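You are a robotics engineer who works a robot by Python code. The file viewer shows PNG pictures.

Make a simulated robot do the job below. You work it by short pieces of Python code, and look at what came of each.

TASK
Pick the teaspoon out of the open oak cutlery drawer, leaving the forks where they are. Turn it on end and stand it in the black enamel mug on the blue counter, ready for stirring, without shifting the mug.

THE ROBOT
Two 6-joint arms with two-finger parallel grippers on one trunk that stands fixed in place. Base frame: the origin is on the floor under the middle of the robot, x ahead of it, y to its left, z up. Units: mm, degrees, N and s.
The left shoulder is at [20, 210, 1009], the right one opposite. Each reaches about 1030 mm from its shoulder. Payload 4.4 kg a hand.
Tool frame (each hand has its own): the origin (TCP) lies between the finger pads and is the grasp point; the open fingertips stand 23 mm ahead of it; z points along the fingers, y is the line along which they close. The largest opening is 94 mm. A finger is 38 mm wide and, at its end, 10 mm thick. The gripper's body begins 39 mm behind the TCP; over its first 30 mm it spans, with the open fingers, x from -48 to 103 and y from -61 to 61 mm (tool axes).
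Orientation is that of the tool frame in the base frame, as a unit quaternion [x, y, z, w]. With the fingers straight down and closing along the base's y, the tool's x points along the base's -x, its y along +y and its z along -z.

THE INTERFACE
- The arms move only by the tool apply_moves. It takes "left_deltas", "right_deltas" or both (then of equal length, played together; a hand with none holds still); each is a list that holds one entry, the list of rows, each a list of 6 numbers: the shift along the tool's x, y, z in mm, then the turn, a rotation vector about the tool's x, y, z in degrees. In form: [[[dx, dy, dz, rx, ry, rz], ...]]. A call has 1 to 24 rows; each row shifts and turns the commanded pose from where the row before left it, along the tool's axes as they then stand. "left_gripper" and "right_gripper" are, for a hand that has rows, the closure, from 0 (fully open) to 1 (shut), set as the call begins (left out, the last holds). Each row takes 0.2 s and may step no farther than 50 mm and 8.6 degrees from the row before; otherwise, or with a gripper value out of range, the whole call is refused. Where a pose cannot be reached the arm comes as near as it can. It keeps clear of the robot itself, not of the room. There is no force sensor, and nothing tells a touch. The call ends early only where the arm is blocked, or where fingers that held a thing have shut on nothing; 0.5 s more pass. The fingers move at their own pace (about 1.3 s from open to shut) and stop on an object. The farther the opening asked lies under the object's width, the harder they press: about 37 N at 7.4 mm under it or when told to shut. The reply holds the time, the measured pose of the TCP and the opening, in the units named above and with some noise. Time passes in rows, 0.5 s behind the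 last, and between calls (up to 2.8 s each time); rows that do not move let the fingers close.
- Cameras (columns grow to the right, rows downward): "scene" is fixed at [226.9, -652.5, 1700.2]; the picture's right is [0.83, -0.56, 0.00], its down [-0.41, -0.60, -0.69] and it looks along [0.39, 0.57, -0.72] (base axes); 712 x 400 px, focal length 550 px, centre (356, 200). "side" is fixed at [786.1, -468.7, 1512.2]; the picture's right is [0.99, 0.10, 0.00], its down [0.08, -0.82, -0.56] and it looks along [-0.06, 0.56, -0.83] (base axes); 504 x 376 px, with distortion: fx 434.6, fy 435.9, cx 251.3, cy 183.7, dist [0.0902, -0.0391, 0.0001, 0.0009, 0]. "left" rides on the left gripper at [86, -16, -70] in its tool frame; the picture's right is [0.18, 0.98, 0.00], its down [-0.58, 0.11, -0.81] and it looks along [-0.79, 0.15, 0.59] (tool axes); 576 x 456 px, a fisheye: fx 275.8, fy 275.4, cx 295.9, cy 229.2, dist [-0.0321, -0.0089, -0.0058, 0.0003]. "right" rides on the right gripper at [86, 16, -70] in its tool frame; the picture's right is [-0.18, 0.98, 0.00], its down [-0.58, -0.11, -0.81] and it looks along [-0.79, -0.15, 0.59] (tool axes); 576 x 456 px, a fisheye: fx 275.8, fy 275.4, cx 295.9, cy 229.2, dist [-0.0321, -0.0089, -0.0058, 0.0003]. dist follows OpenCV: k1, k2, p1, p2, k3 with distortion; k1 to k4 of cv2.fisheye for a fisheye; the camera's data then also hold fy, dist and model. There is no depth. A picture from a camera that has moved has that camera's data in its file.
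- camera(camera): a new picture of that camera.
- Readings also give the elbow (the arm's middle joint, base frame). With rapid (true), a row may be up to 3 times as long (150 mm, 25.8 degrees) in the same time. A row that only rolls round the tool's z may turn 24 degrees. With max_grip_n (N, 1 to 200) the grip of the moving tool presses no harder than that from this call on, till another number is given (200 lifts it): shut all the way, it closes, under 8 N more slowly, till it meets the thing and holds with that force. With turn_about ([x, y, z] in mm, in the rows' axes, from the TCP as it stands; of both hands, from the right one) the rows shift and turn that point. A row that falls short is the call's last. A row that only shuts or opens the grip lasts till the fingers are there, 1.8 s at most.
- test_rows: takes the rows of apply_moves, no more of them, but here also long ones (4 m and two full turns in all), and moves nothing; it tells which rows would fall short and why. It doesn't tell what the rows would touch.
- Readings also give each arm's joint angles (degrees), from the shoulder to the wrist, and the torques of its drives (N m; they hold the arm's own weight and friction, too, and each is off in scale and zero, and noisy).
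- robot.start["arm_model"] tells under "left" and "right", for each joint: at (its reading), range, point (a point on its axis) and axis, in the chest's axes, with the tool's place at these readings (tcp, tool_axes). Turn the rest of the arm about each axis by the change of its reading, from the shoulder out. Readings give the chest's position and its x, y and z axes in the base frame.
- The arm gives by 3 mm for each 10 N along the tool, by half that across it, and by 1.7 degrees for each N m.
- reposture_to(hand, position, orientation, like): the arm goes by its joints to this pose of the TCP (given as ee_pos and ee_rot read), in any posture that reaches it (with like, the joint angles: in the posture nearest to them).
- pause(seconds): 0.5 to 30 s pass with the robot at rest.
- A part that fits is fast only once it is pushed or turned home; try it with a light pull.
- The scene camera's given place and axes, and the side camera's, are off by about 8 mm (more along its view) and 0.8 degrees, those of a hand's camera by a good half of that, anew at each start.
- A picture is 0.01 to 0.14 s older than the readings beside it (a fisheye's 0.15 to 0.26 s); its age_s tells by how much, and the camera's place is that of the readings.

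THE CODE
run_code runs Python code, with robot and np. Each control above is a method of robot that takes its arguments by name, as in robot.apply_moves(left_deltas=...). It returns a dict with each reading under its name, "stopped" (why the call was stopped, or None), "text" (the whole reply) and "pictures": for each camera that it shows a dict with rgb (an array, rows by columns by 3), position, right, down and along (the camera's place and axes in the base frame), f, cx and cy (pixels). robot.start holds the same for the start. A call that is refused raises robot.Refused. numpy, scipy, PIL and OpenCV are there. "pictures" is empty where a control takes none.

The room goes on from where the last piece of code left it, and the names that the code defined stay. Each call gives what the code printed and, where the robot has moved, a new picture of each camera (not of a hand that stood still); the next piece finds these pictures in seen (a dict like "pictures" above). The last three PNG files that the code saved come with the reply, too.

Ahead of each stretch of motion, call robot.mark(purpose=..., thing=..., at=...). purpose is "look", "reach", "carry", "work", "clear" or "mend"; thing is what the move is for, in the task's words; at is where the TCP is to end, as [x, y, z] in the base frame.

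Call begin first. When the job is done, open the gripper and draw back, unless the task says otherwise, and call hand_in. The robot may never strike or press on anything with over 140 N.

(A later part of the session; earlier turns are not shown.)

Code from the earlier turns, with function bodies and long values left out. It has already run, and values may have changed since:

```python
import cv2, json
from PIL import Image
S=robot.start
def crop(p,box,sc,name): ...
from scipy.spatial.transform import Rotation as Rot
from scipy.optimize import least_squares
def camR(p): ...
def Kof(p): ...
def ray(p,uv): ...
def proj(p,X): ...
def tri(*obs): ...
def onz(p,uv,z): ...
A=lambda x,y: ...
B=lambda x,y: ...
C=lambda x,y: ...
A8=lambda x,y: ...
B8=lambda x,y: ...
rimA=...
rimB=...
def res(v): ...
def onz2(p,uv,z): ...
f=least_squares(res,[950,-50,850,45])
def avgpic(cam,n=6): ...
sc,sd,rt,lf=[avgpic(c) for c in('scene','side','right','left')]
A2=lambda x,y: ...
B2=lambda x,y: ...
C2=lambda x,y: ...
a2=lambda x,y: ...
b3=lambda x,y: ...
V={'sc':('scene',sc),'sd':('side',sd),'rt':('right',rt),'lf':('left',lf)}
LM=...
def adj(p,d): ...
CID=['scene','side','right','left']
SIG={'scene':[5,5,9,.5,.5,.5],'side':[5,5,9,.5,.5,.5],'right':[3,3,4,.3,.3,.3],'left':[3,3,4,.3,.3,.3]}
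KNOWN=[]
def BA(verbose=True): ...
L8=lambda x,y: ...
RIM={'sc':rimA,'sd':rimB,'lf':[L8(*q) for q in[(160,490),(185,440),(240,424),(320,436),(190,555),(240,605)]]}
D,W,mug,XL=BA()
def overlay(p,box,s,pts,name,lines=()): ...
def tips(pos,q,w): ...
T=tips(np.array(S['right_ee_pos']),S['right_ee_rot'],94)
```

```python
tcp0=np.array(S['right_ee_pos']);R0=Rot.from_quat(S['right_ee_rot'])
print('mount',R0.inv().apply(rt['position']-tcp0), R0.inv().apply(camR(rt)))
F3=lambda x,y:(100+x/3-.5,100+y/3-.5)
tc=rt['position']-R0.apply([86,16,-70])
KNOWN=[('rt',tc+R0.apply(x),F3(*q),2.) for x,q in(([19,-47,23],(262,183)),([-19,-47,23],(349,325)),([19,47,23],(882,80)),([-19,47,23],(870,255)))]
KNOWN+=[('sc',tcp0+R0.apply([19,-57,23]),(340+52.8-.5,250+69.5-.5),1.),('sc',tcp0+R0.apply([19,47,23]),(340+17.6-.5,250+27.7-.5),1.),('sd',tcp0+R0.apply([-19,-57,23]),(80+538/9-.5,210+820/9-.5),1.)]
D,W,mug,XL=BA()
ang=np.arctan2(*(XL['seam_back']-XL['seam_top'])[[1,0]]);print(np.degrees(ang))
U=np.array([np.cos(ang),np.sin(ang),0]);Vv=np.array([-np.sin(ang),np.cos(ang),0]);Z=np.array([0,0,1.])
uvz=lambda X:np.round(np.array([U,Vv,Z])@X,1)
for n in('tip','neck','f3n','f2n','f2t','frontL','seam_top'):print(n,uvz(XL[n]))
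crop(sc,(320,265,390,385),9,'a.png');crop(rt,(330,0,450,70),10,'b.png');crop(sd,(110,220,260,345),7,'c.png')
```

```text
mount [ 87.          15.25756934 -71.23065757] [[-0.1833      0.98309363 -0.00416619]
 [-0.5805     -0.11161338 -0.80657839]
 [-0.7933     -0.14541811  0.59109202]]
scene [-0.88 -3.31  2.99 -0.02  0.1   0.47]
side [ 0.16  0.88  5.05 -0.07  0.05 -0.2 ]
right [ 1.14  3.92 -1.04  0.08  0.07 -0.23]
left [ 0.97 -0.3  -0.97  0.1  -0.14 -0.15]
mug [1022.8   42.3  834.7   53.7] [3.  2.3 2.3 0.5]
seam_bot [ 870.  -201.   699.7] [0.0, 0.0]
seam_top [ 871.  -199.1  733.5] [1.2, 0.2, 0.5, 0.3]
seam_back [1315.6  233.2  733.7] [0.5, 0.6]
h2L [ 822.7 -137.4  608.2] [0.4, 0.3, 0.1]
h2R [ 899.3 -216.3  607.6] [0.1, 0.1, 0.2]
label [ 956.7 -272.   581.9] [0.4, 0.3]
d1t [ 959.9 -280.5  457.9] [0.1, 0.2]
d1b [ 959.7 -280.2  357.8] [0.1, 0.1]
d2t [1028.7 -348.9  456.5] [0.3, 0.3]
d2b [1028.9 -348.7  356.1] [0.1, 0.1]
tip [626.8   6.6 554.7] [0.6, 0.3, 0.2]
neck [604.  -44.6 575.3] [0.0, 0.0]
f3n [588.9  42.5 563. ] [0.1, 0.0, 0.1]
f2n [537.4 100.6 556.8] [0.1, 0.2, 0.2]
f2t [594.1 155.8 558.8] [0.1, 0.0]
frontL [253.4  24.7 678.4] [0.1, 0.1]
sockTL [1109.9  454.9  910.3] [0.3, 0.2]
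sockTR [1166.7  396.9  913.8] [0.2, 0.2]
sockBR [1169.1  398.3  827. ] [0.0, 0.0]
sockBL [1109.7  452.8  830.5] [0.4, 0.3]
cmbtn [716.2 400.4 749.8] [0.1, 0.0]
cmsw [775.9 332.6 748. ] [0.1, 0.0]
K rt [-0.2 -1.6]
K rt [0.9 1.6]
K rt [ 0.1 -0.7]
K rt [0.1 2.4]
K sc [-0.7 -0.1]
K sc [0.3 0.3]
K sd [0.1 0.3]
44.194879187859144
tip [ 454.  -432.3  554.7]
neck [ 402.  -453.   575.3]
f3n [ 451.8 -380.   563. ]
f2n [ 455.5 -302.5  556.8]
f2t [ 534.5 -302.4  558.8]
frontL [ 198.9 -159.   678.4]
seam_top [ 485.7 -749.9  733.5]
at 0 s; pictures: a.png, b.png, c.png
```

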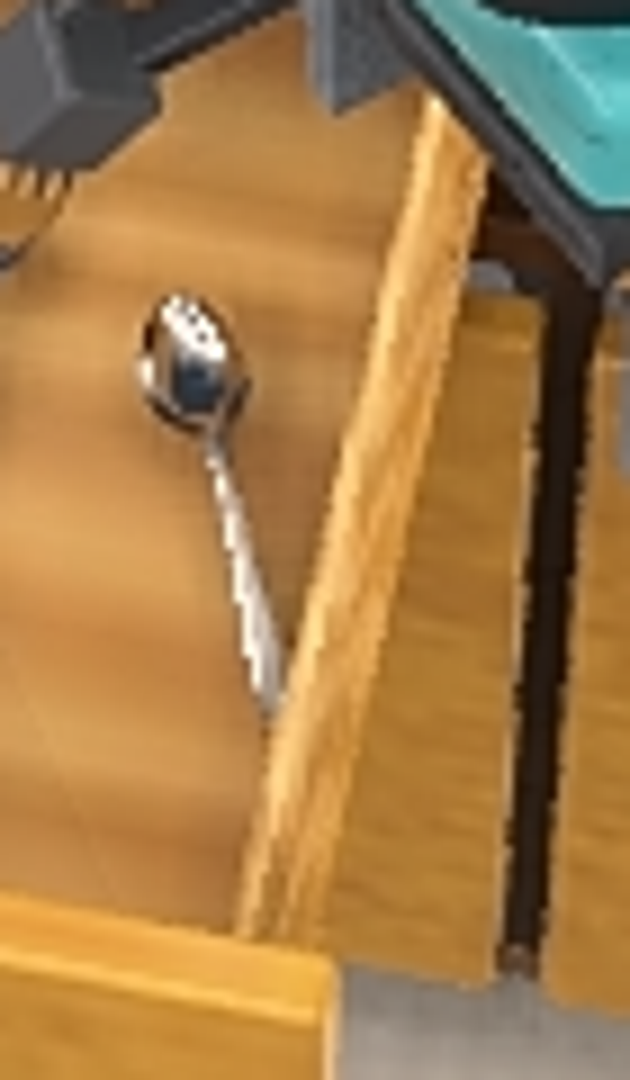

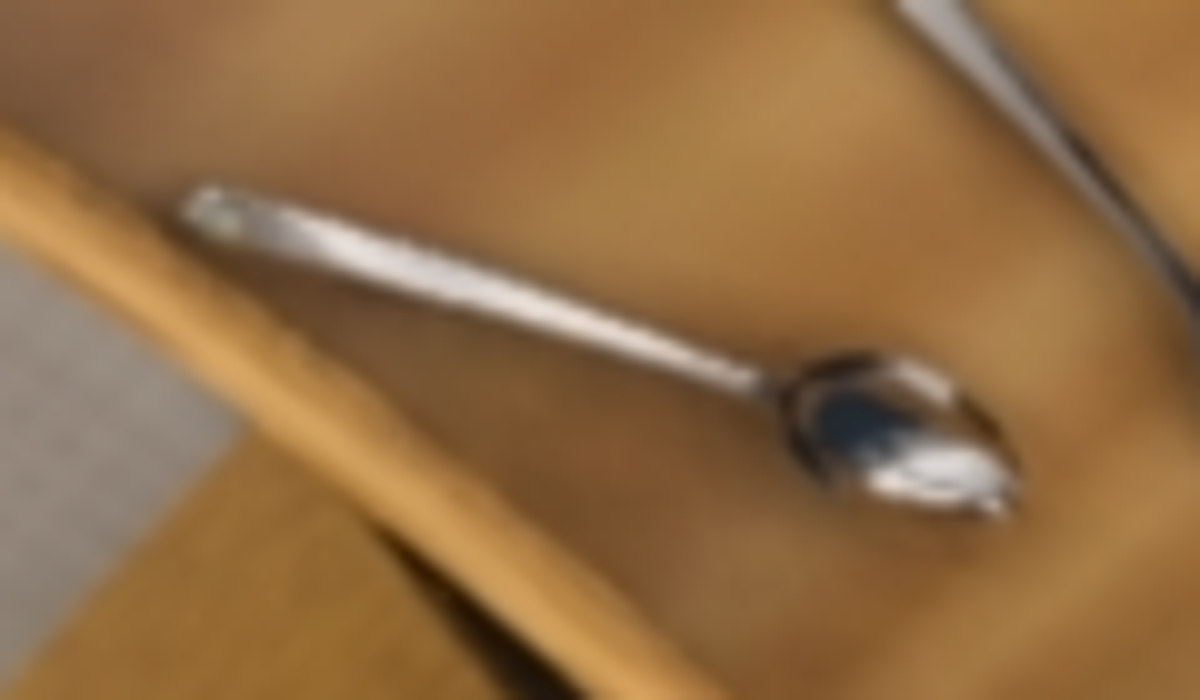

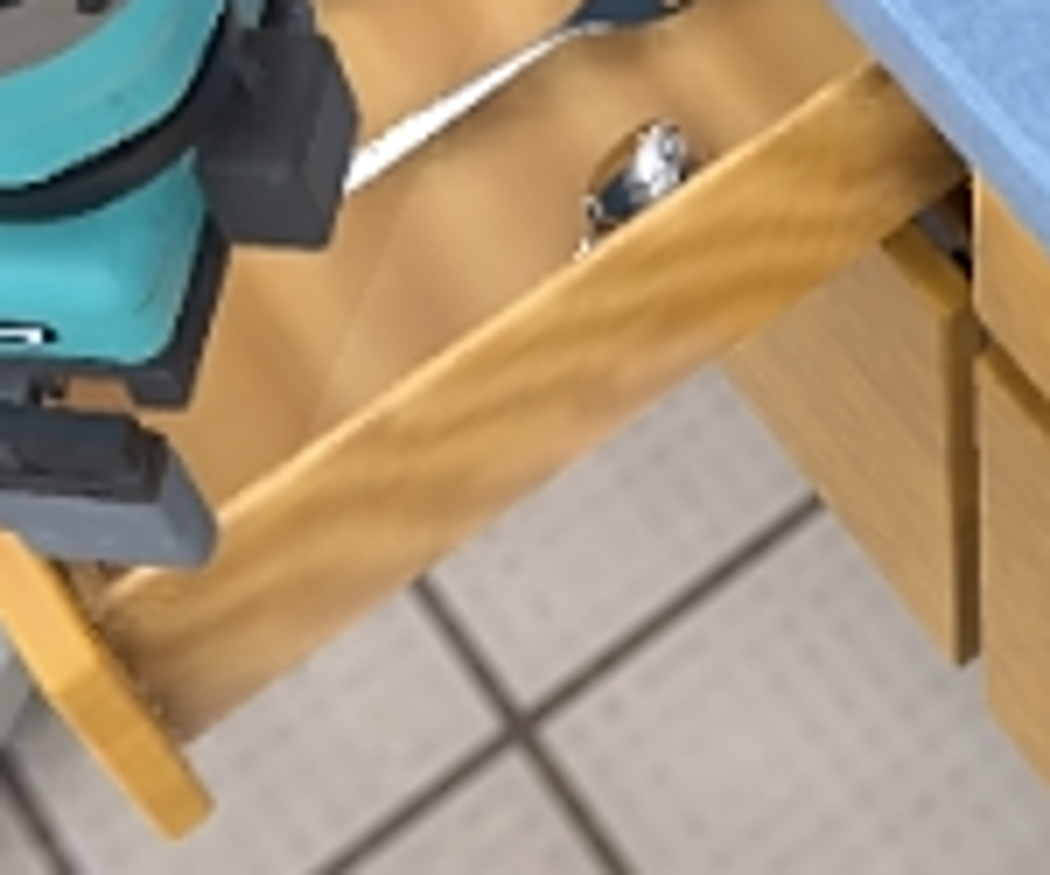

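```python
E1=lambda x,y:(320+x/9-.5,265+y/9-.5)
E2=lambda x,y:(330+x/10-.5,y/10-.5)
E3=lambda x,y:(110+x/7-.5,220+y/7-.5)
M=np.array([U,Vv,Z])
def lineU(obs):
    A_=[];b_=[]
    for v,uv in obs:
        o,d=ray(W[v],uv);o=(M@o)[1:];d=(M@d)[1:];n=np.array([-d[1],d[0]])/np.linalg.norm(d);A_.append(n);b_.append(n@o)
    x=np.linalg.lstsq(np.array(A_),np.array(b_),rcond=None)[0];return x.round(1),(np.array(A_)@x-b_).round(1)
print('inner top',lineU([('sc',E1(420,110)),('sc',E1(330,490)),('sc',E1(238,920)),('sd',E3(860,62)),('sd',E3(540,285)),('sd',E3(230,505)),('rt',E2(0,160)),('rt',E2(690,700))]))
print('outer top',lineU([('sc',E1(445,120)),('sc',E1(355,490)),('sc',E1(262,920)),('sd',E3(870,70)),('sd',E3(545,300)),('sd',E3(230,525)),('rt',E2(0,243)),('rt',E2(590,700))]))
print('outer bottom',lineU([('sc',E1(485,190)),('sc',E1(325,930)),('sd',E3(190,745)),('sd',E3(720,358))]))
print('front R top outer',tri((W['sc'],E1(328,1025)),(W['sd'],E3(52,700))),uvz(tri((W['sc'],E1(328,1025)),(W['sd'],E3(52,700)))[0]))
print('front R top inner',uvz(tri((W['sc'],E1(335,962)),(W['sd'],E3(103,655)))[0]))
print('left wall floor', [uvz(onz(W['sc'],A(205,480),z)) for z in(540,550,560)], 'left wall top',[uvz(onz(W['sc'],A(125,462),z)) for z in(640,650,660)])
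for z in(550,555,560,565):
    print(z,'tip',uvz(onz(W['rt'],E2(1020,490),z)),uvz(onz(W['sc'],E1(172,291),z)),'neck',uvz(onz(W['rt'],E2(780,395),z)),uvz(onz(W['sc'],E1(211,430),z)),'end',uvz(onz(W['rt'],E2(183,203),z)),'sc last',uvz(onz(W['sc'],E1(268,700),z)))
print('mug base',[ (z,np.linalg.norm(onz(W['sc'],A8(440,622),z)[:2]-mug[:2]).round(1),np.linalg.norm(onz(W['sd'],B8(330,665),z)[:2]-mug[:2]).round(1)) for z in (733,738)])
```

```text
inner top (array([-499. ,  659.4]), array([-1.9, -1.6,  1. ,  0.2,  0. ,  0.7,  1.2,  0.5]))
outer top (array([-506.8,  666.9]), array([-1.9, -2.5, -0.6,  0.1,  0.6,  1.4,  1.6,  1.5]))
outer bottom (array([-507.4,  546.2]), array([-1. ,  1. , -0.1,  0.1]))
front R top outer (array([ 508.3, -240.4,  680.9]), [0.5, 0.5]) [ 196.9 -526.7  680.9]
front R top inner [ 212.7 -524.6  679.2]
left wall floor [array([ 292.2, -182.9,  540. ]), array([ 287.1, -186.7,  550. ]), array([ 282.2, -190.5,  560. ])] left wall top [array([ 243.4, -174.7,  640. ]), array([ 238.4, -178.9,  650. ]), array([ 233.4, -183.1,  660. ])]
550 tip [ 456.5 -430.8  550. ] [ 459.2 -428.6  550. ] neck [ 414.8 -451.3  550. ] [ 418.2 -449.   550. ] end [ 323.5 -493.6  550. ] sc last [ 342.4 -481.3  550. ]
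555 tip [ 453.8 -431.4  555. ] [ 456.  -429.4  555. ] neck [ 412.5 -451.7  555. ] [ 415.1 -449.7  555. ] end [ 322.2 -493.5  555. ] sc last [ 339.6 -481.8  555. ]
560 tip [ 451.1 -432.   560. ] [ 452.8 -430.3  560. ] neck [ 410.3 -452.1  560. ] [ 412.  -450.5  560. ] end [ 321.1 -493.3  560. ] sc last [ 336.9 -482.5  560. ]
565 tip [ 448.3 -432.6  565. ] [ 449.5 -431.1  565. ] neck [ 408.  -452.5  565. ] [ 408.9 -451.3  565. ] end [ 319.9 -493.3  565. ] sc last [ 334.2 -483.1  565. ]
mug base [(733, np.float64(42.0), np.float64(45.7)), (738, np.float64(47.0), np.float64(48.9))]
at 0 s; pictures: none, as the robot has not moved
```

```python
def toolray(p,uv,t=tc,R=R0):
    o,d=ray(p,uv);return R.inv().apply(o-t),R.inv().apply(d)
def tplane(p,uv,ax,val,t=tc,R=R0):
    o,d=toolray(p,uv,t,R);return (o+d*(val-o[ax])/d[ax]).round(1)
for q in((118,505),(1040,415)): print('plate front corner',tplane(W['rt'],F3(*q),2,-39))
for q in((126,325),(466,305),(123,380),(475,380),(124,410),(472,425)): print('side',tplane(W['rt'],q,0,26))
G1=lambda x,y:(340+x/10-.5,250+y/10-.5);G2=lambda x,y:(80+x/9-.5,210+y/9-.5)
tt=lambda *o:(R0.inv().apply(tri(*o)[0]-tcp0).round(1),tri(*o)[1])
print('logo',tt((W['sc'],G1(612,277)),(W['sd'],G2(280,518))))
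print('plate corner sc',tplane(W['sc'],G1(468,470),2,-39,tcp0),'sd',tplane(W['sd'],G2(510,615),2,-39,tcp0))
print('cam box',tt((W['sc'],A(628,213)),(W['sd'],B(85,335))))
print('connector',[tplane(W['sd'],G2(690,410),0,-48,tcp0),tplane(W['sd'],G2(732,245),0,-48,tcp0),tplane(W['sd'],G2(648,305),0,-48,tcp0)])
AM=S['arm_model']['right'];CH=np.array(S['chest position'])
def fk(q,AM=AM,allp=False):
    R=np.eye(3);t=np.zeros(3);pts=[]
    for i in range(7):
        p=np.array(AM['point'][i]);pts.append(R@p+t+CH)
        if i==2: continue
        a=np.array(AM['axis'][i]);Ri=Rot.from_rotvec(a/np.linalg.norm(a)*np.radians(q[i]-AM['at'][i])).as_matrix()
        t=t+R@(p-Ri@p);R=R@Ri
    o=(R@np.array(AM['tcp'])+t+CH,Rot.from_matrix(R@np.array(AM['tool_axes']).T))
    return (*o,np.array(pts)) if allp else o
def ik(pos,R,q0):
    ix=[0,1,3,4,5,6];rg=np.array(AM['range'])[ix]
    def full(x): q=np.zeros(7);q[ix]=x;return q
    def r(x):
        p,Rr=fk(full(x));return np.r_[p-pos,(Rr*R.inv()).as_rotvec()*300]
    f=least_squares(r,np.clip(np.array(q0,float)[ix],rg[:,0]+.01,rg[:,1]-.01),bounds=(rg[:,0],rg[:,1]));return full(f.x),np.linalg.norm(f.fun)
def ori(yaw,pitch=0,roll=0):
    # fingers down, -x toward yaw; pitch>0 swings the fingers forward; roll about tool x
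    return Rot.from_euler('z',yaw,degrees=True)*Rot.from_euler('y',180-pitch,degrees=True)*Rot.from_euler('x',roll,degrees=True)
Wd=lambda u,v,z:M.T@np.array([u,v,z],float)
q=S['right_joint angles']
for nm,p,R in(('above',Wd(360,-445,720),ori(44.2)),('grasp',Wd(324,-441,576),ori(44.2)),('lift',Wd(324,-441,780),ori(44.2)),('mid',[700,-40,930],ori(30,45)),('mid2',[850,0,980],ori(20,80)),('over',[985,33,980],ori(14,95)),('place',[972,29,858],ori(14,105))):
    q,e=ik(np.array(p),R,q);print(nm,np.round(p),q.round(1),round(e,2),fk(q,allp=True)[2][[3,5]].round().tolist())
```

```text
plate front corner [ 27.  -43.9 -39. ]
plate front corner [ 26.4  45.1 -39. ]
side [ 26.  -44.7 -57.9]
side [ 26.   45.4 -57.5]
side [ 26.  -42.6 -74.9]
side [ 26.   44.4 -75.6]
side [ 26.  -41.4 -84. ]
side [ 26.   43.  -86.3]
logo (array([  0.2, -47.9, -72.5]), [0.2, 0.2])
plate corner sc [ 26.5 -47.6 -39. ] sd [-25.3 -46.5 -39. ]
cam box (array([ 98.2,  17.9, -82.9]), [0.7, 0.7])
connector [array([-48. , -16.8, -51.2]), array([-48. ,  11.6, -50.4]), array([-48. , -16.2, -85.5])]
above [568. -68. 720.] [-12.8  58.6   0.  116.9 -66.   21.5  33.8] 0.0 [[431.0, -193.0, 1236.0], [568.0, -68.0, 897.0]]
grasp [540. -90. 576.] [  -0.2   72.6    0.   114.6 -108.9   21.3   66.2] 0.0 [[479.0, -243.0, 1103.0], [540.0, -90.0, 753.0]]
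lift [540. -90. 780.] [-14.   50.    0.  123.9 -61.5  22.3  30.2] 0.0 [[394.0, -214.0, 1292.0], [540.0, -90.0, 957.0]]
mid [700 -40 930] [  -6.2   44.6    0.    98.3  141.6    1.8 -172. ] 1.91 [[377.0, -277.0, 1307.0], [590.0, -101.0, 1055.0]]
mid2 [850   0 980] [  -5.3   57.8    0.    75.2  147.8   27.3 -172. ] 31.89 [[437.0, -246.0, 1223.0], [703.0, -81.0, 1017.0]]
over [985  33 980] [  -7.3   83.9    0.    25.4  151.4   20.7 -172. ] 17.51 [[487.0, -157.0, 1037.0], [828.0, -17.0, 965.0]]
place [972  29 858] [  -4.1  104.5    0.     2.   150.8   29.8 -171.3] 8.58 [[462.0, -126.0, 872.0], [814.0, -10.0, 809.0]]
at 0 s; pictures: none, as the robot has not moved
```

```python
from scipy.spatial.transform import Slerp
from scipy.interpolate import PchipInterpolator
cmd=[tcp0.copy(),R0]
def rows_from(poses,start=None):
    p,R=start or cmd;rows=[]
    for pn,Rn in poses:
        rows.append([*R.inv().apply(pn-p),*np.degrees((R.inv()*Rn).as_rotvec())]);p,R=pn,Rn
    return np.array(rows)
def path(way,n,ts=None,start=None,ease=.7):
    way=[tuple(start or cmd)]+[(np.array(p,float),R) for p,R in way]
    P=np.array([w[0] for w in way])
    if ts is None:
        d=[max(np.linalg.norm(b[0]-a[0])/50,np.degrees((a[1].inv()*b[1]).magnitude())/8.6,1e-3) for a,b in zip(way,way[1:])];ts=np.r_[0,np.cumsum(d)]/sum(d)
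    t=np.arange(1,n+1)/n;t=np.clip(t-ease*np.sin(2*np.pi*t)/(2*np.pi),0,ts[-1])
    Rs=Slerp(ts,Rot.concatenate([w[1] for w in way]))(t);Ps=PchipInterpolator(ts,P)(t)
    return [(Ps[i],Rs[i]) for i in range(n)]
def show(r):
    p=np.array(r['right_ee_pos']);R=Rot.from_quat(r['right_ee_rot'])
    print('stopped',r['stopped'],'t',r['t'],'pos',p,'uvz',uvz(p),'err',uvz(p-cmd[0]),np.degrees((cmd[1].inv()*R).as_rotvec()).round(2),'w',r['right_grip_width'],'\n q',r['right_joint angles'],'tq',r['right_joint torques'])
def go(poses,**kw):
    global last
    rows=rows_from(poses);print('max step',np.linalg.norm(rows[:,:3],axis=1).max().round(1),np.linalg.norm(rows[:,3:],axis=1).max().round(1))
    last=robot.apply_moves(right_deltas=[rows.tolist()],**kw);cmd[:]=poses[-1];show(last);return last
Rg=ori(44.2)
pl=path([(Wd(350,-443,715),Rg)],9)
print(robot.test_rows(right_deltas=[rows_from(pl+[(Wd(388,-444,578),Rg),(Wd(324,-441,576),Rg)]).tolist()])['text'])
rr=rows_from(pl);print(rr.round(1))
```

```text
every row is in reach
[[ 0.9  5.4  7.6 -0.  -0.  -1.7]
 [ 1.3 10.  14.  -0.  -0.  -3.2]
 [ 1.3 17.2 23.8 -0.  -0.  -5.5]
 [-0.5 23.4 32.5 -0.  -0.  -7.5]
 [-3.9 25.6 35.9 -0.  -0.  -8.3]
 [-6.8 22.4 32.5 -0.  -0.  -7.5]
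 [-7.1 15.6 23.8 -0.  -0.  -5.5]
 [-5.   8.7 14.  -0.  -0.  -3.2]
 [-3.   4.6  7.6 -0.  -0.  -1.7]]
at 0 s; pictures: scene, side
```

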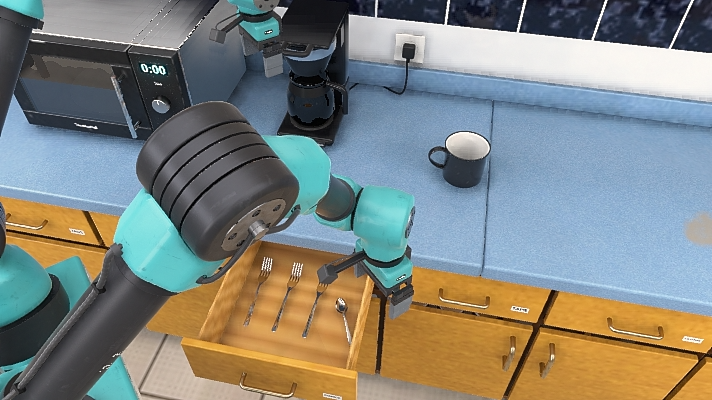

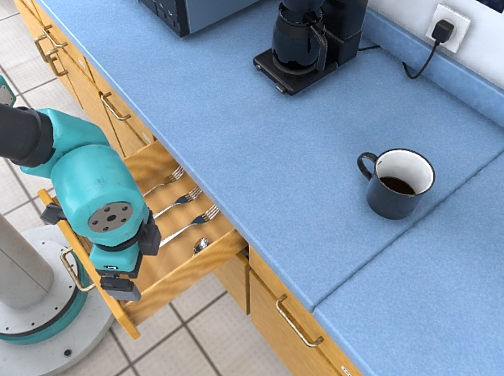

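```python
robot.mark(purpose='reach',thing='teaspoon',at=pl[-1][0].round().tolist())
r1=go(pl,right_gripper=1-66/94)
print(list(r1['pictures']))
```

```text
max step 44.2 8.3
stopped None t 2.2 pos [559.3 -71.5 713.8] uvz [ 351.2 -441.2  713.8] err [ 1.2  1.8 -1.2] [ 0.04 -0.11  0.15] w 66.0 
 q [-11.7, 58.8, 0.0, 118.8, -72.0, 20.6, 39.1] tq [-9.74, -35.98, -1.23, -4.07, -0.71, -0.33, -0.94]
[]
at 2 s; pictures: scene, right, side
```

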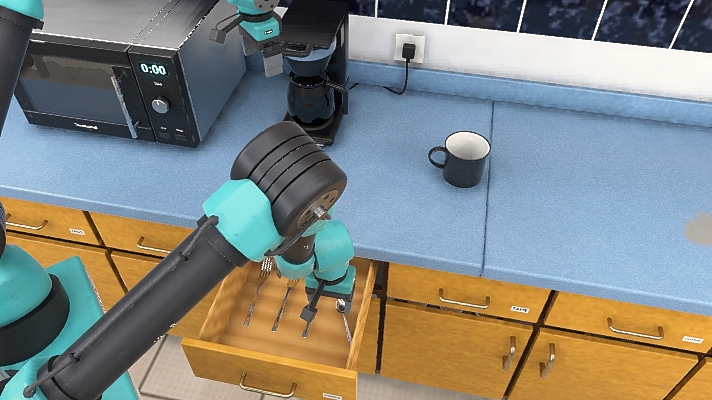

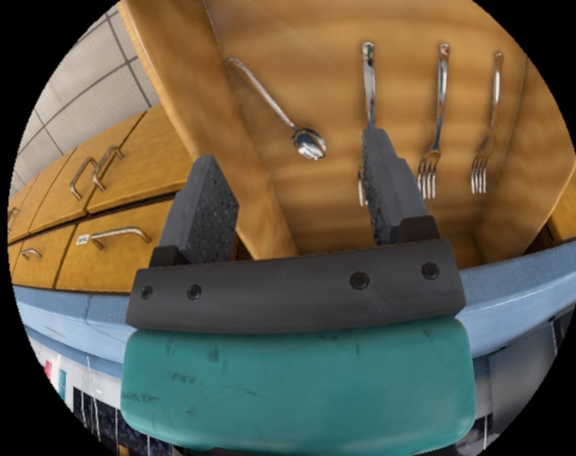

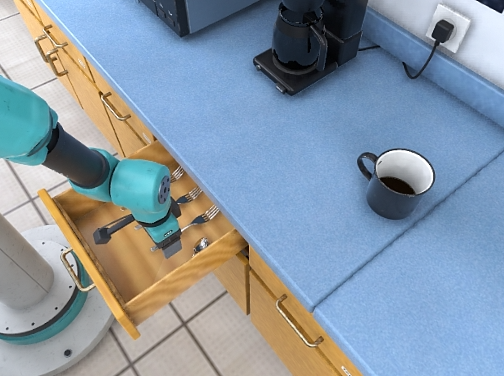

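```python
rc=robot.camera(camera='right');print(rc['text'],list(rc))
r1p=avgpic('right');sc1=avgpic('scene');sd1=avgpic('side')
print(r1p['position'],seen['right']['position'],Rot.from_quat(r1['right_ee_rot']).inv().apply(r1p['position']-r1['right_ee_pos']))
crop(r1p,(190,20,400,190),6,'a.png');crop(r1p,(340,20,576,230),5,'b.png');crop(r1p,(0,100,260,300),5,'c.png')
```

```text
taken ['stopped', 'text', 'taken', 'pictures']
[ 485.7 -119.7  784.8] [ 485.7 -119.7  784.8] [ 86.27983939  16.47631043 -71.17247016]
at 2 s; pictures: a.png, b.png, c.png
```

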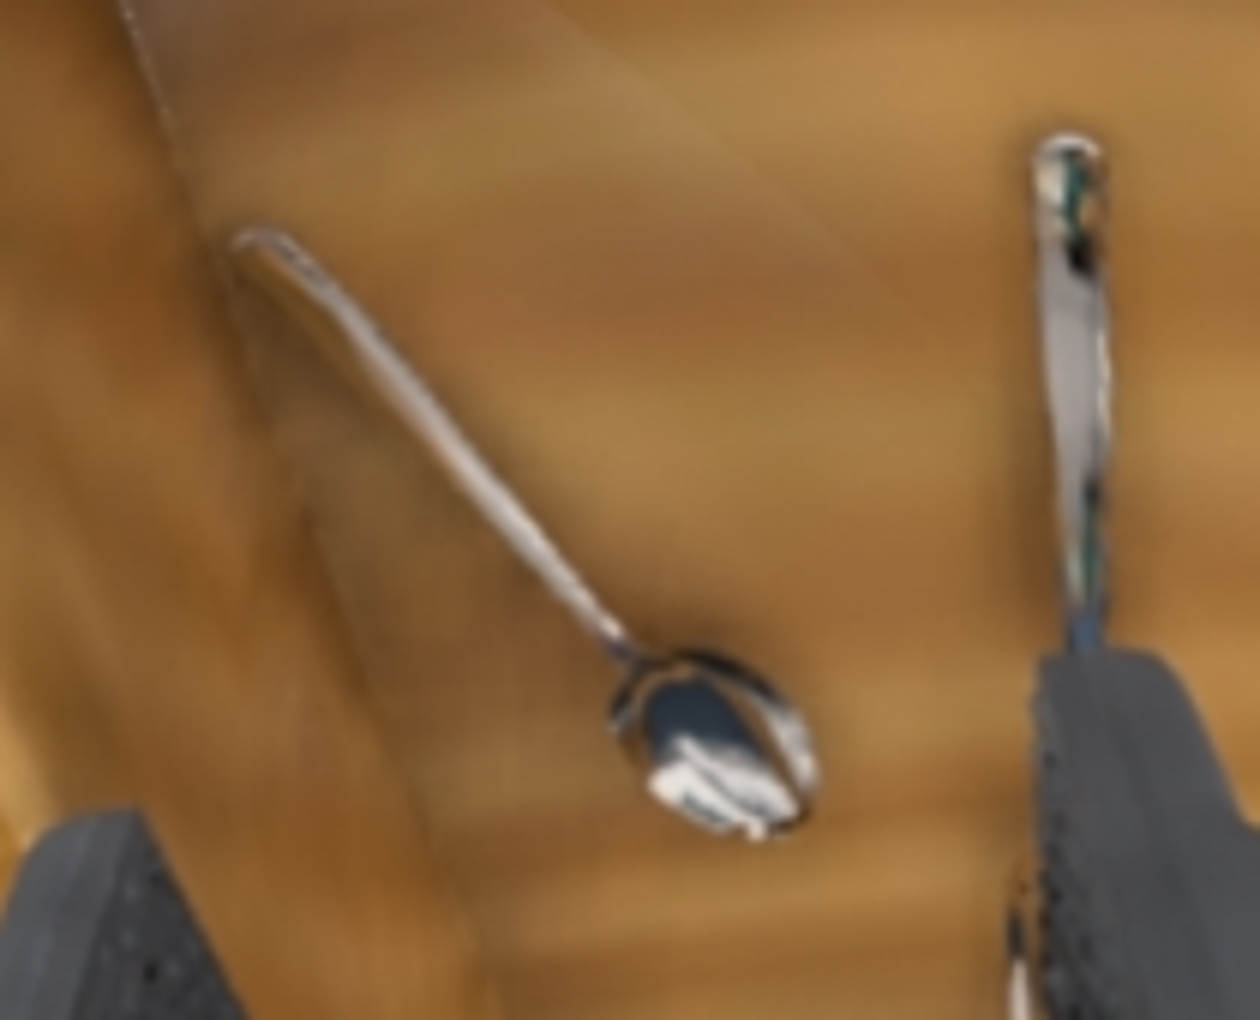

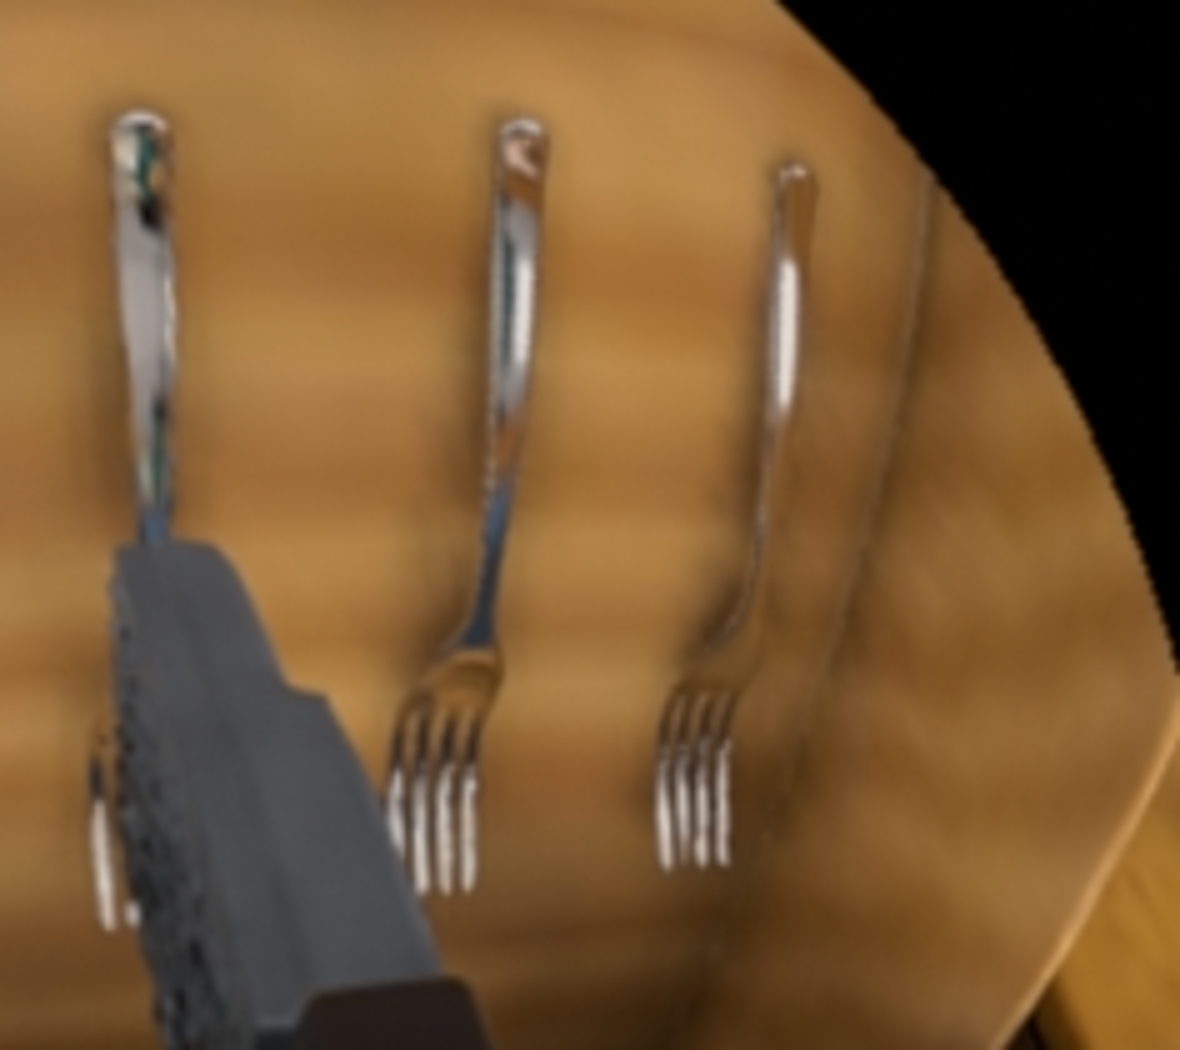

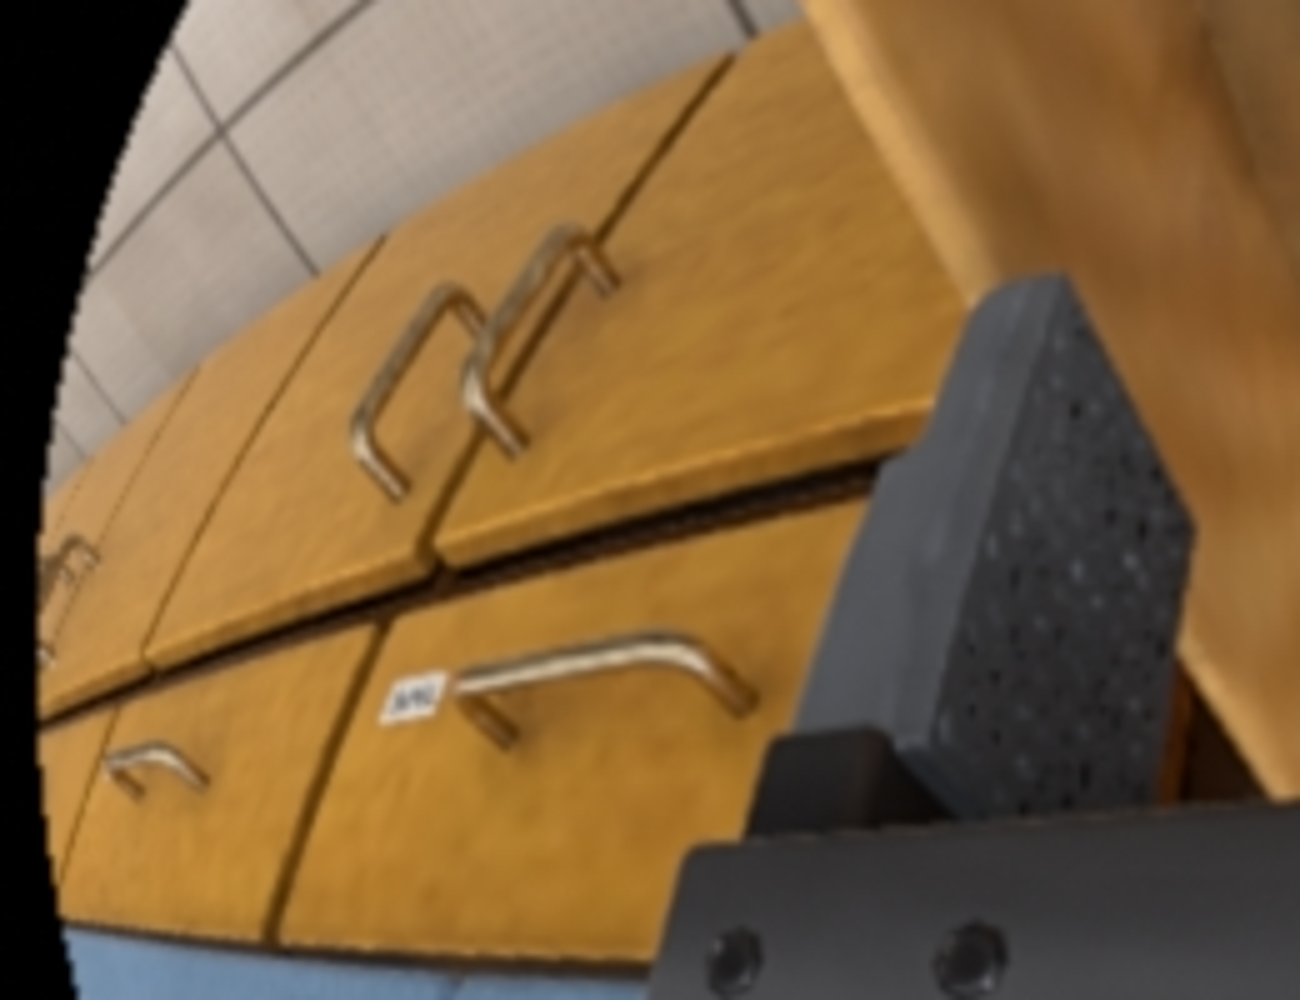

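```python
H1=lambda x,y:(190+x/6-.5,20+y/6-.5);H2=lambda x,y:(340+x/5-.5,20+y/5-.5);H3=lambda x,y:(x/5-.5,100+y/5-.5)
V['r1']=('right',r1p)
LM['tip']={'sc':E1(172,291),'rt':E2(1020,492),'r1':H1(787,830),'sd':E3(672,122)}
LM['neck']={'sc':E1(211,432),'rt':E2(775,393),'r1':H1(632,661)}
LM['end']={'rt':E2(183,203),'r1':H1(236,234)}
LM['f3e']={'sc':A(537,471),'r1':H2(138,111)}
LM['f2e']={'sc':A(413,448),'r1':H2(523,118)}
LM['f1e']={'sc':A(302,426),'r1':H2(795,163)}
LM['f2t']['r1']=H2(432,892);LM['f1t']={'sc':A(391,149),'r1':H2(695,867)}
for n,q in(('h2L',(745,705)),('h2R',(509,741)),('label',(414,698)),('d1t',(517,452)),('d1b',(611,290)),('d2t',(400,494))): LM[n]['r1']=H3(*q)
MOUNT=np.array([86.3,16.1,-70.4])
R1=Rot.from_quat(r1['right_ee_rot']);tc1=r1p['position']-R1.apply(MOUNT);tc=rt['position']-R0.apply(MOUNT)
KNOWN=[('rt',tc+R0.apply(x),F3(*q),2.) for x,q in(([19,-47,23],(262,183)),([-19,-47,23],(349,325)),([19,47,23],(882,80)),([-19,47,23],(870,255)))]+KNOWN[4:7]
KNOWN+=[('r1',tc1+R1.apply(x),q,2.) for x,q in(([19,-33,23],H3(1064,272)),([-19,-33,23],H3(1197,527)),([19,33,23],H2(116,546)))]
D,W,mug,XL=BA()
for n in('tip','neck','end','f3e','f2e','f1e','f2t','f1t','frontL','seam_top'):print(n,uvz(XL[n]))
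print('inner top',lineU([('sc',E1(420,110)),('sc',E1(330,490)),('sc',E1(238,920)),('sd',E3(860,62)),('sd',E3(540,285)),('sd',E3(230,505)),('r1',H3(845,5)),('r1',H3(1000,275))]))
def onv(p,uv,v):
    o,d=ray(p,uv);o=M@o;d=M@d;return (o+d*(v-o[1])/d[1]).round(1)
for z in(546,550,554):
    print(z,'R floor edge',[uvz(onz(W['r1'],H1(*q),z)).tolist() for q in((125,10),(230,290),(365,690))],'L',[uvz(onz(W['r1'],H2(*q),z)).tolist() for q in((930,190),(870,530))],uvz(onz(W['sc'],A(205,480),z)))
print('wall top in r1',[uvz(onz(W['r1'],H3(*q),663)).tolist() for q in((845,5),(1000,275),(805,15),(972,303))])
crop(sd1,(30,150,250,345),6,'a.png')
```

```text
scene [-0.58 -1.78 -5.79 -0.21  0.13  0.47]
side [-0.27  1.16 -0.16 -0.22 -0.15 -0.11]
right [ 0.77  4.18 -1.67 -0.02 -0.06 -0.71]
left [ 2.82  1.6   0.24  0.31 -0.24 -0.25]
mug [1027.4   45.5  835.3   54.3] [2.8 2.2 2.2 0.5]
seam_bot [ 873.4 -199.9  697.4] [0.2, 0.2]
seam_top [ 874.6 -198.   731.7] [1.1, 0.4, 0.1, 0.7]
seam_back [1320.9  236.8  735.9] [0.6, 0.7]
h2L [ 827.4 -133.4  602. ] [0.3, 0.5, 0.8, 0.6]
h2R [ 904.8 -213.3  602. ] [0.3, 0.6, 0.7, 1.3]
label [ 964.8 -269.8  573.7] [0.3, 0.8, 0.6]
d1t [ 968.3 -277.2  448.9] [0.2, 1.1, 1.1]
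d1b [ 969.2 -276.4  345.2] [0.0, 0.8, 0.7]
d2t [1037.6 -346.9  447.2] [0.2, 1.1, 0.7]
d2b [1036.1 -347.1  346.8] [0.3, 0.4]
tip [627.1   9.2 556. ] [0.8, 0.7, 0.8, 0.1]
neck [608.6 -36.7 561.9] [0.3, 0.4, 0.4]
f3n [590.5  48.1 559.1] [0.3, 0.3, 0.5]
f2n [538.6 106.6 553.8] [0.6, 0.3, 0.5]
f2t [593.8 158.  562.4] [0.6, 0.5, 0.1]
frontL [251.2  29.3 673.8] [0.1, 0.1]
sockTL [1115.7  462.7  912.3] [0.3, 0.2]
sockTR [1173.1  404.1  915.8] [0.3, 0.2]
sockBR [1176.1  406.2  827.8] [0.1, 0.1]
sockBL [1116.   461.2  831.3] [0.5, 0.4]
cmbtn [718.7 403.6 752.5] [0.0, 0.0]
cmsw [778.6 336.1 750.1] [0.1, 0.0]
end [ 575.  -125.9  556. ] [0.2, 0.1]
f3e [497.5 -37.2 555.2] [0.2, 0.1]
f2e [444.9  16.6 553.7] [0.2, 0.1]
f1e [396.6  65.6 554.5] [0.4, 0.2]
f1t [533.2 212.6 568.2] [0.4, 0.2]
K rt [ 0.1 -0.6]
K rt [1.2 2.2]
K rt [-1.7 -0.9]
K rt [-1.   1.7]
K sc [-0.9 -0.2]
K sc [0.5 0.6]
K sd [-0.6  0.3]
K r1 [1.5 0.1]
K r1 [1.7 2.1]
K r1 [-1.4  0.5]
tip [ 456.  -430.6  556. ]
neck [ 410.8 -450.6  561.9]
end [ 324.5 -491.1  556. ]
f3e [ 330.8 -373.5  555.2]
f2e [ 330.6 -298.3  553.7]
f1e [ 330.1 -229.5  554.5]
f2t [ 535.9 -300.7  562.4]
f1t [ 530.5 -219.3  568.2]
frontL [ 200.5 -154.1  673.8]
seam_top [ 489.  -751.7  731.7]
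inner top (array([-499. ,  659.9]), array([-2.5, -2. ,  0.6,  0.7,  0.7,  1.5,  1.5, -0.1]))
546 R floor edge [[284.8, -498.7, 546.0], [336.1, -497.8, 546.0], [416.1, -499.4, 546.0]] L [[328.8, -175.6, 546.0], [430.7, -174.7, 546.0]] [ 289.4 -182.6  546. ]
550 R floor edge [[284.5, -497.4, 550.0], [335.0, -496.5, 550.0], [413.6, -498.2, 550.0]] L [[327.8, -179.8, 550.0], [428.1, -178.8, 550.0]] [ 287.4 -184.1  550. ]
554 R floor edge [[284.2, -496.1, 554.0], [333.9, -495.4, 554.0], [411.1, -497.0, 554.0]] L [[326.8, -183.8, 554.0], [425.3, -183.0, 554.0]] [ 285.3 -185.7  554. ]
wall top in r1 [[309.3, -498.9, 663.0], [349.3, -497.1, 663.0], [308.6, -503.9, 663.0], [352.4, -502.4, 663.0]]
at 2 s; pictures: a.png
```

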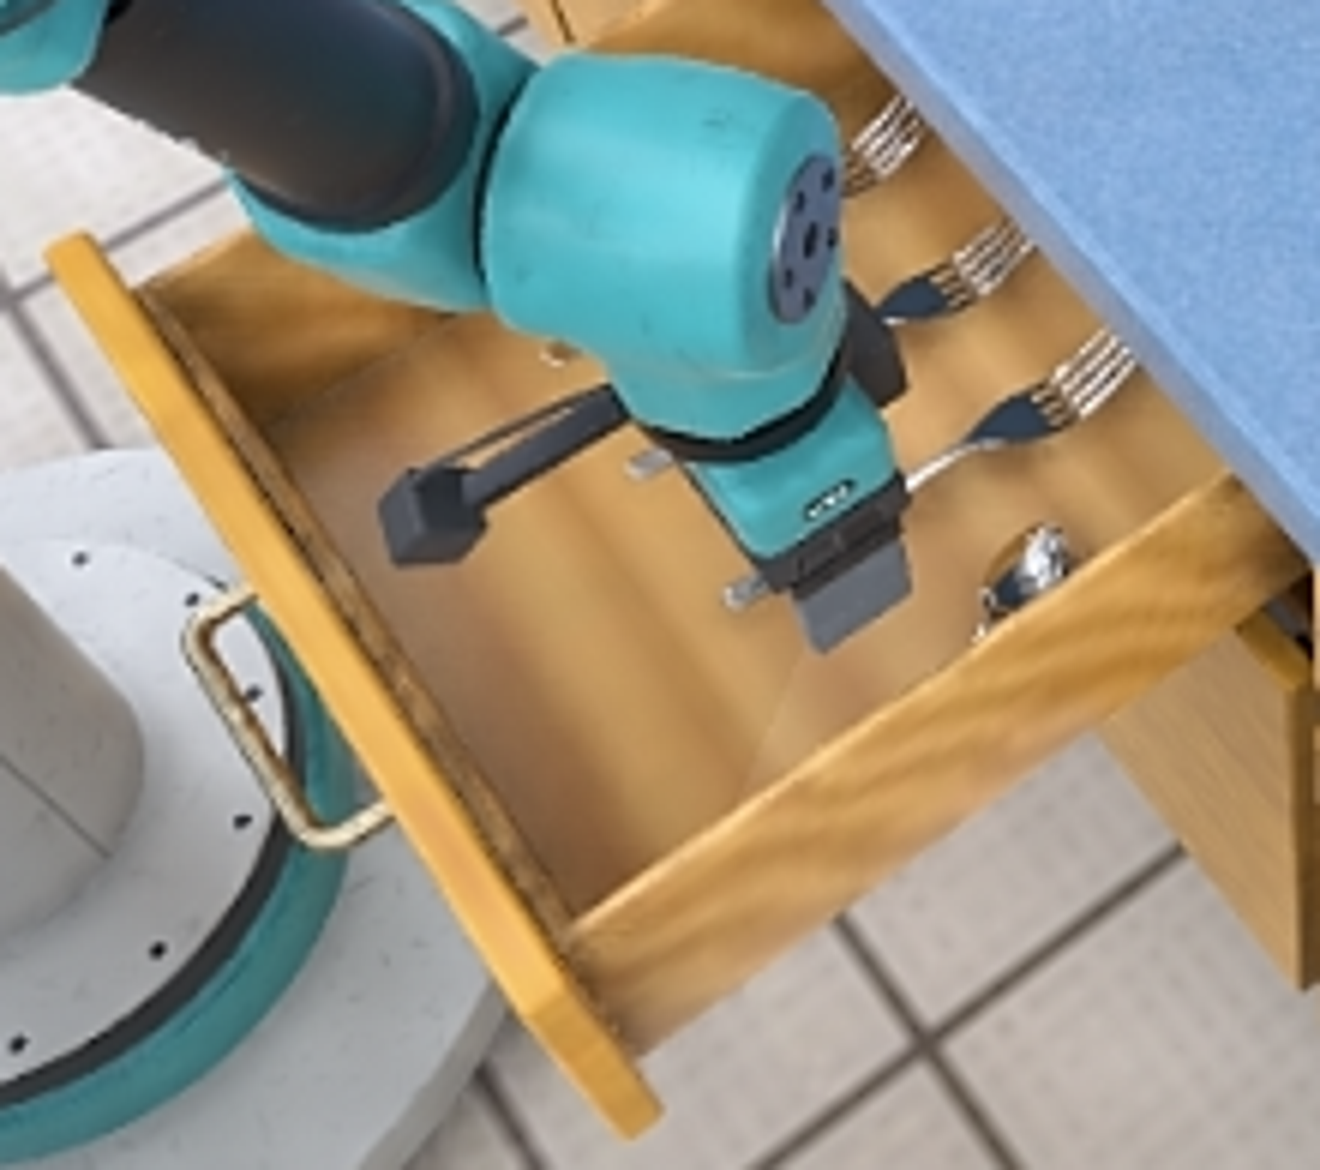

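```python
J1=lambda x,y:(30+x/6-.5,150+y/6-.5)
LM['f3e']['sd']=J1(725,600);LM['f2e']['sd']=J1(626,470);LM['f1e']['sd']=J1(541,359)
LM['frontR']={'sc':E1(328,1025),'sd':J1(524,1014)}
LM['frontL']['sd']=J1(46,252)
KNOWN+=[('sd',tc1+R1.apply([19,-43,23]),J1(823,655),1.),('sd',tc1+R1.apply([-19,-43,23]),J1(914,595),1.)]
D,W,mug,XL=BA(False);print(D,mug)
for n in('tip','neck','end','f3e','f2e','f1e','frontL','frontR','seam_top','seam_back'):print(n,uvz(XL[n]))
for q in((140,292),(275,445),(420,680),(565,930)):print(q,[uvz(onz(W['sd'],J1(*q),z)).tolist() for z in(552,662)])
for q in((88,232),(350,650),(570,975)):print('face inner top',q,uvz(onz(W['sd'],J1(*q),677)))
print('camera pos uvz',uvz(W['sd']['position']))
ls=[[Wd(u,v,z) for v in np.linspace(-182,-497,8)] for u,z in((218,662),(226,662),(226,552))]
overlay({**W['sd'],'rgb':sd1['rgb']},(30,170,170,345),7,[],'a.png',ls)
crop(sd1,(30,170,170,345),7,'b.png')
crop(sc1,(260,240,390,390),7,'c.png')
```

```text
{'scene': array([-0.81237007, -1.87807781, -4.10863247, -0.19205864,  0.14038152,
        0.49746191]), 'side': array([ 1.20092212,  0.50956087, -0.7570561 , -0.17793371,  0.03980564,
       -0.06389544]), 'right': array([ 0.83147889,  4.32922151, -1.8813458 , -0.04967478, -0.05479559,
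       -0.67443604]), 'left': array([ 2.47846519,  0.83785963, -0.72770441,  0.25786945, -0.26553431,
       -0.17098662])} [1025.92255001   45.43934776  835.45719234   54.20031203]
tip [ 454.1 -430.6  558.4]
neck [ 410.  -450.5  562.9]
end [ 324.1 -491.   556.8]
f3e [ 331.6 -372.9  552.5]
f2e [ 330.5 -298.1  553.7]
f1e [ 329.7 -229.5  554.9]
frontL [ 198.  -156.6  678.2]
frontR [ 197.3 -525.5  679.9]
seam_top [ 488.3 -751.   732.2]
seam_back [1110.9 -749.9  735.6]
(140, 292) [[213.9, -91.3, 552.0], [216.6, -182.2, 662.0]]
(275, 445) [[225.1, -195.7, 552.0], [226.4, -274.7, 662.0]]
(420, 680) [[222.5, -327.5, 552.0], [224.2, -391.4, 662.0]]
(565, 930) [[218.0, -451.0, 552.0], [220.3, -500.8, 662.0]]
face inner top (88, 232) [ 213.4 -157.5  677. ]
face inner top (350, 650) [ 211.1 -375.2  677. ]
face inner top (570, 975) [ 214.8 -521.4  677. ]
camera pos uvz [ 237.3 -885.4 1512.5]
at 2 s; pictures: a.png, b.png, c.png
```

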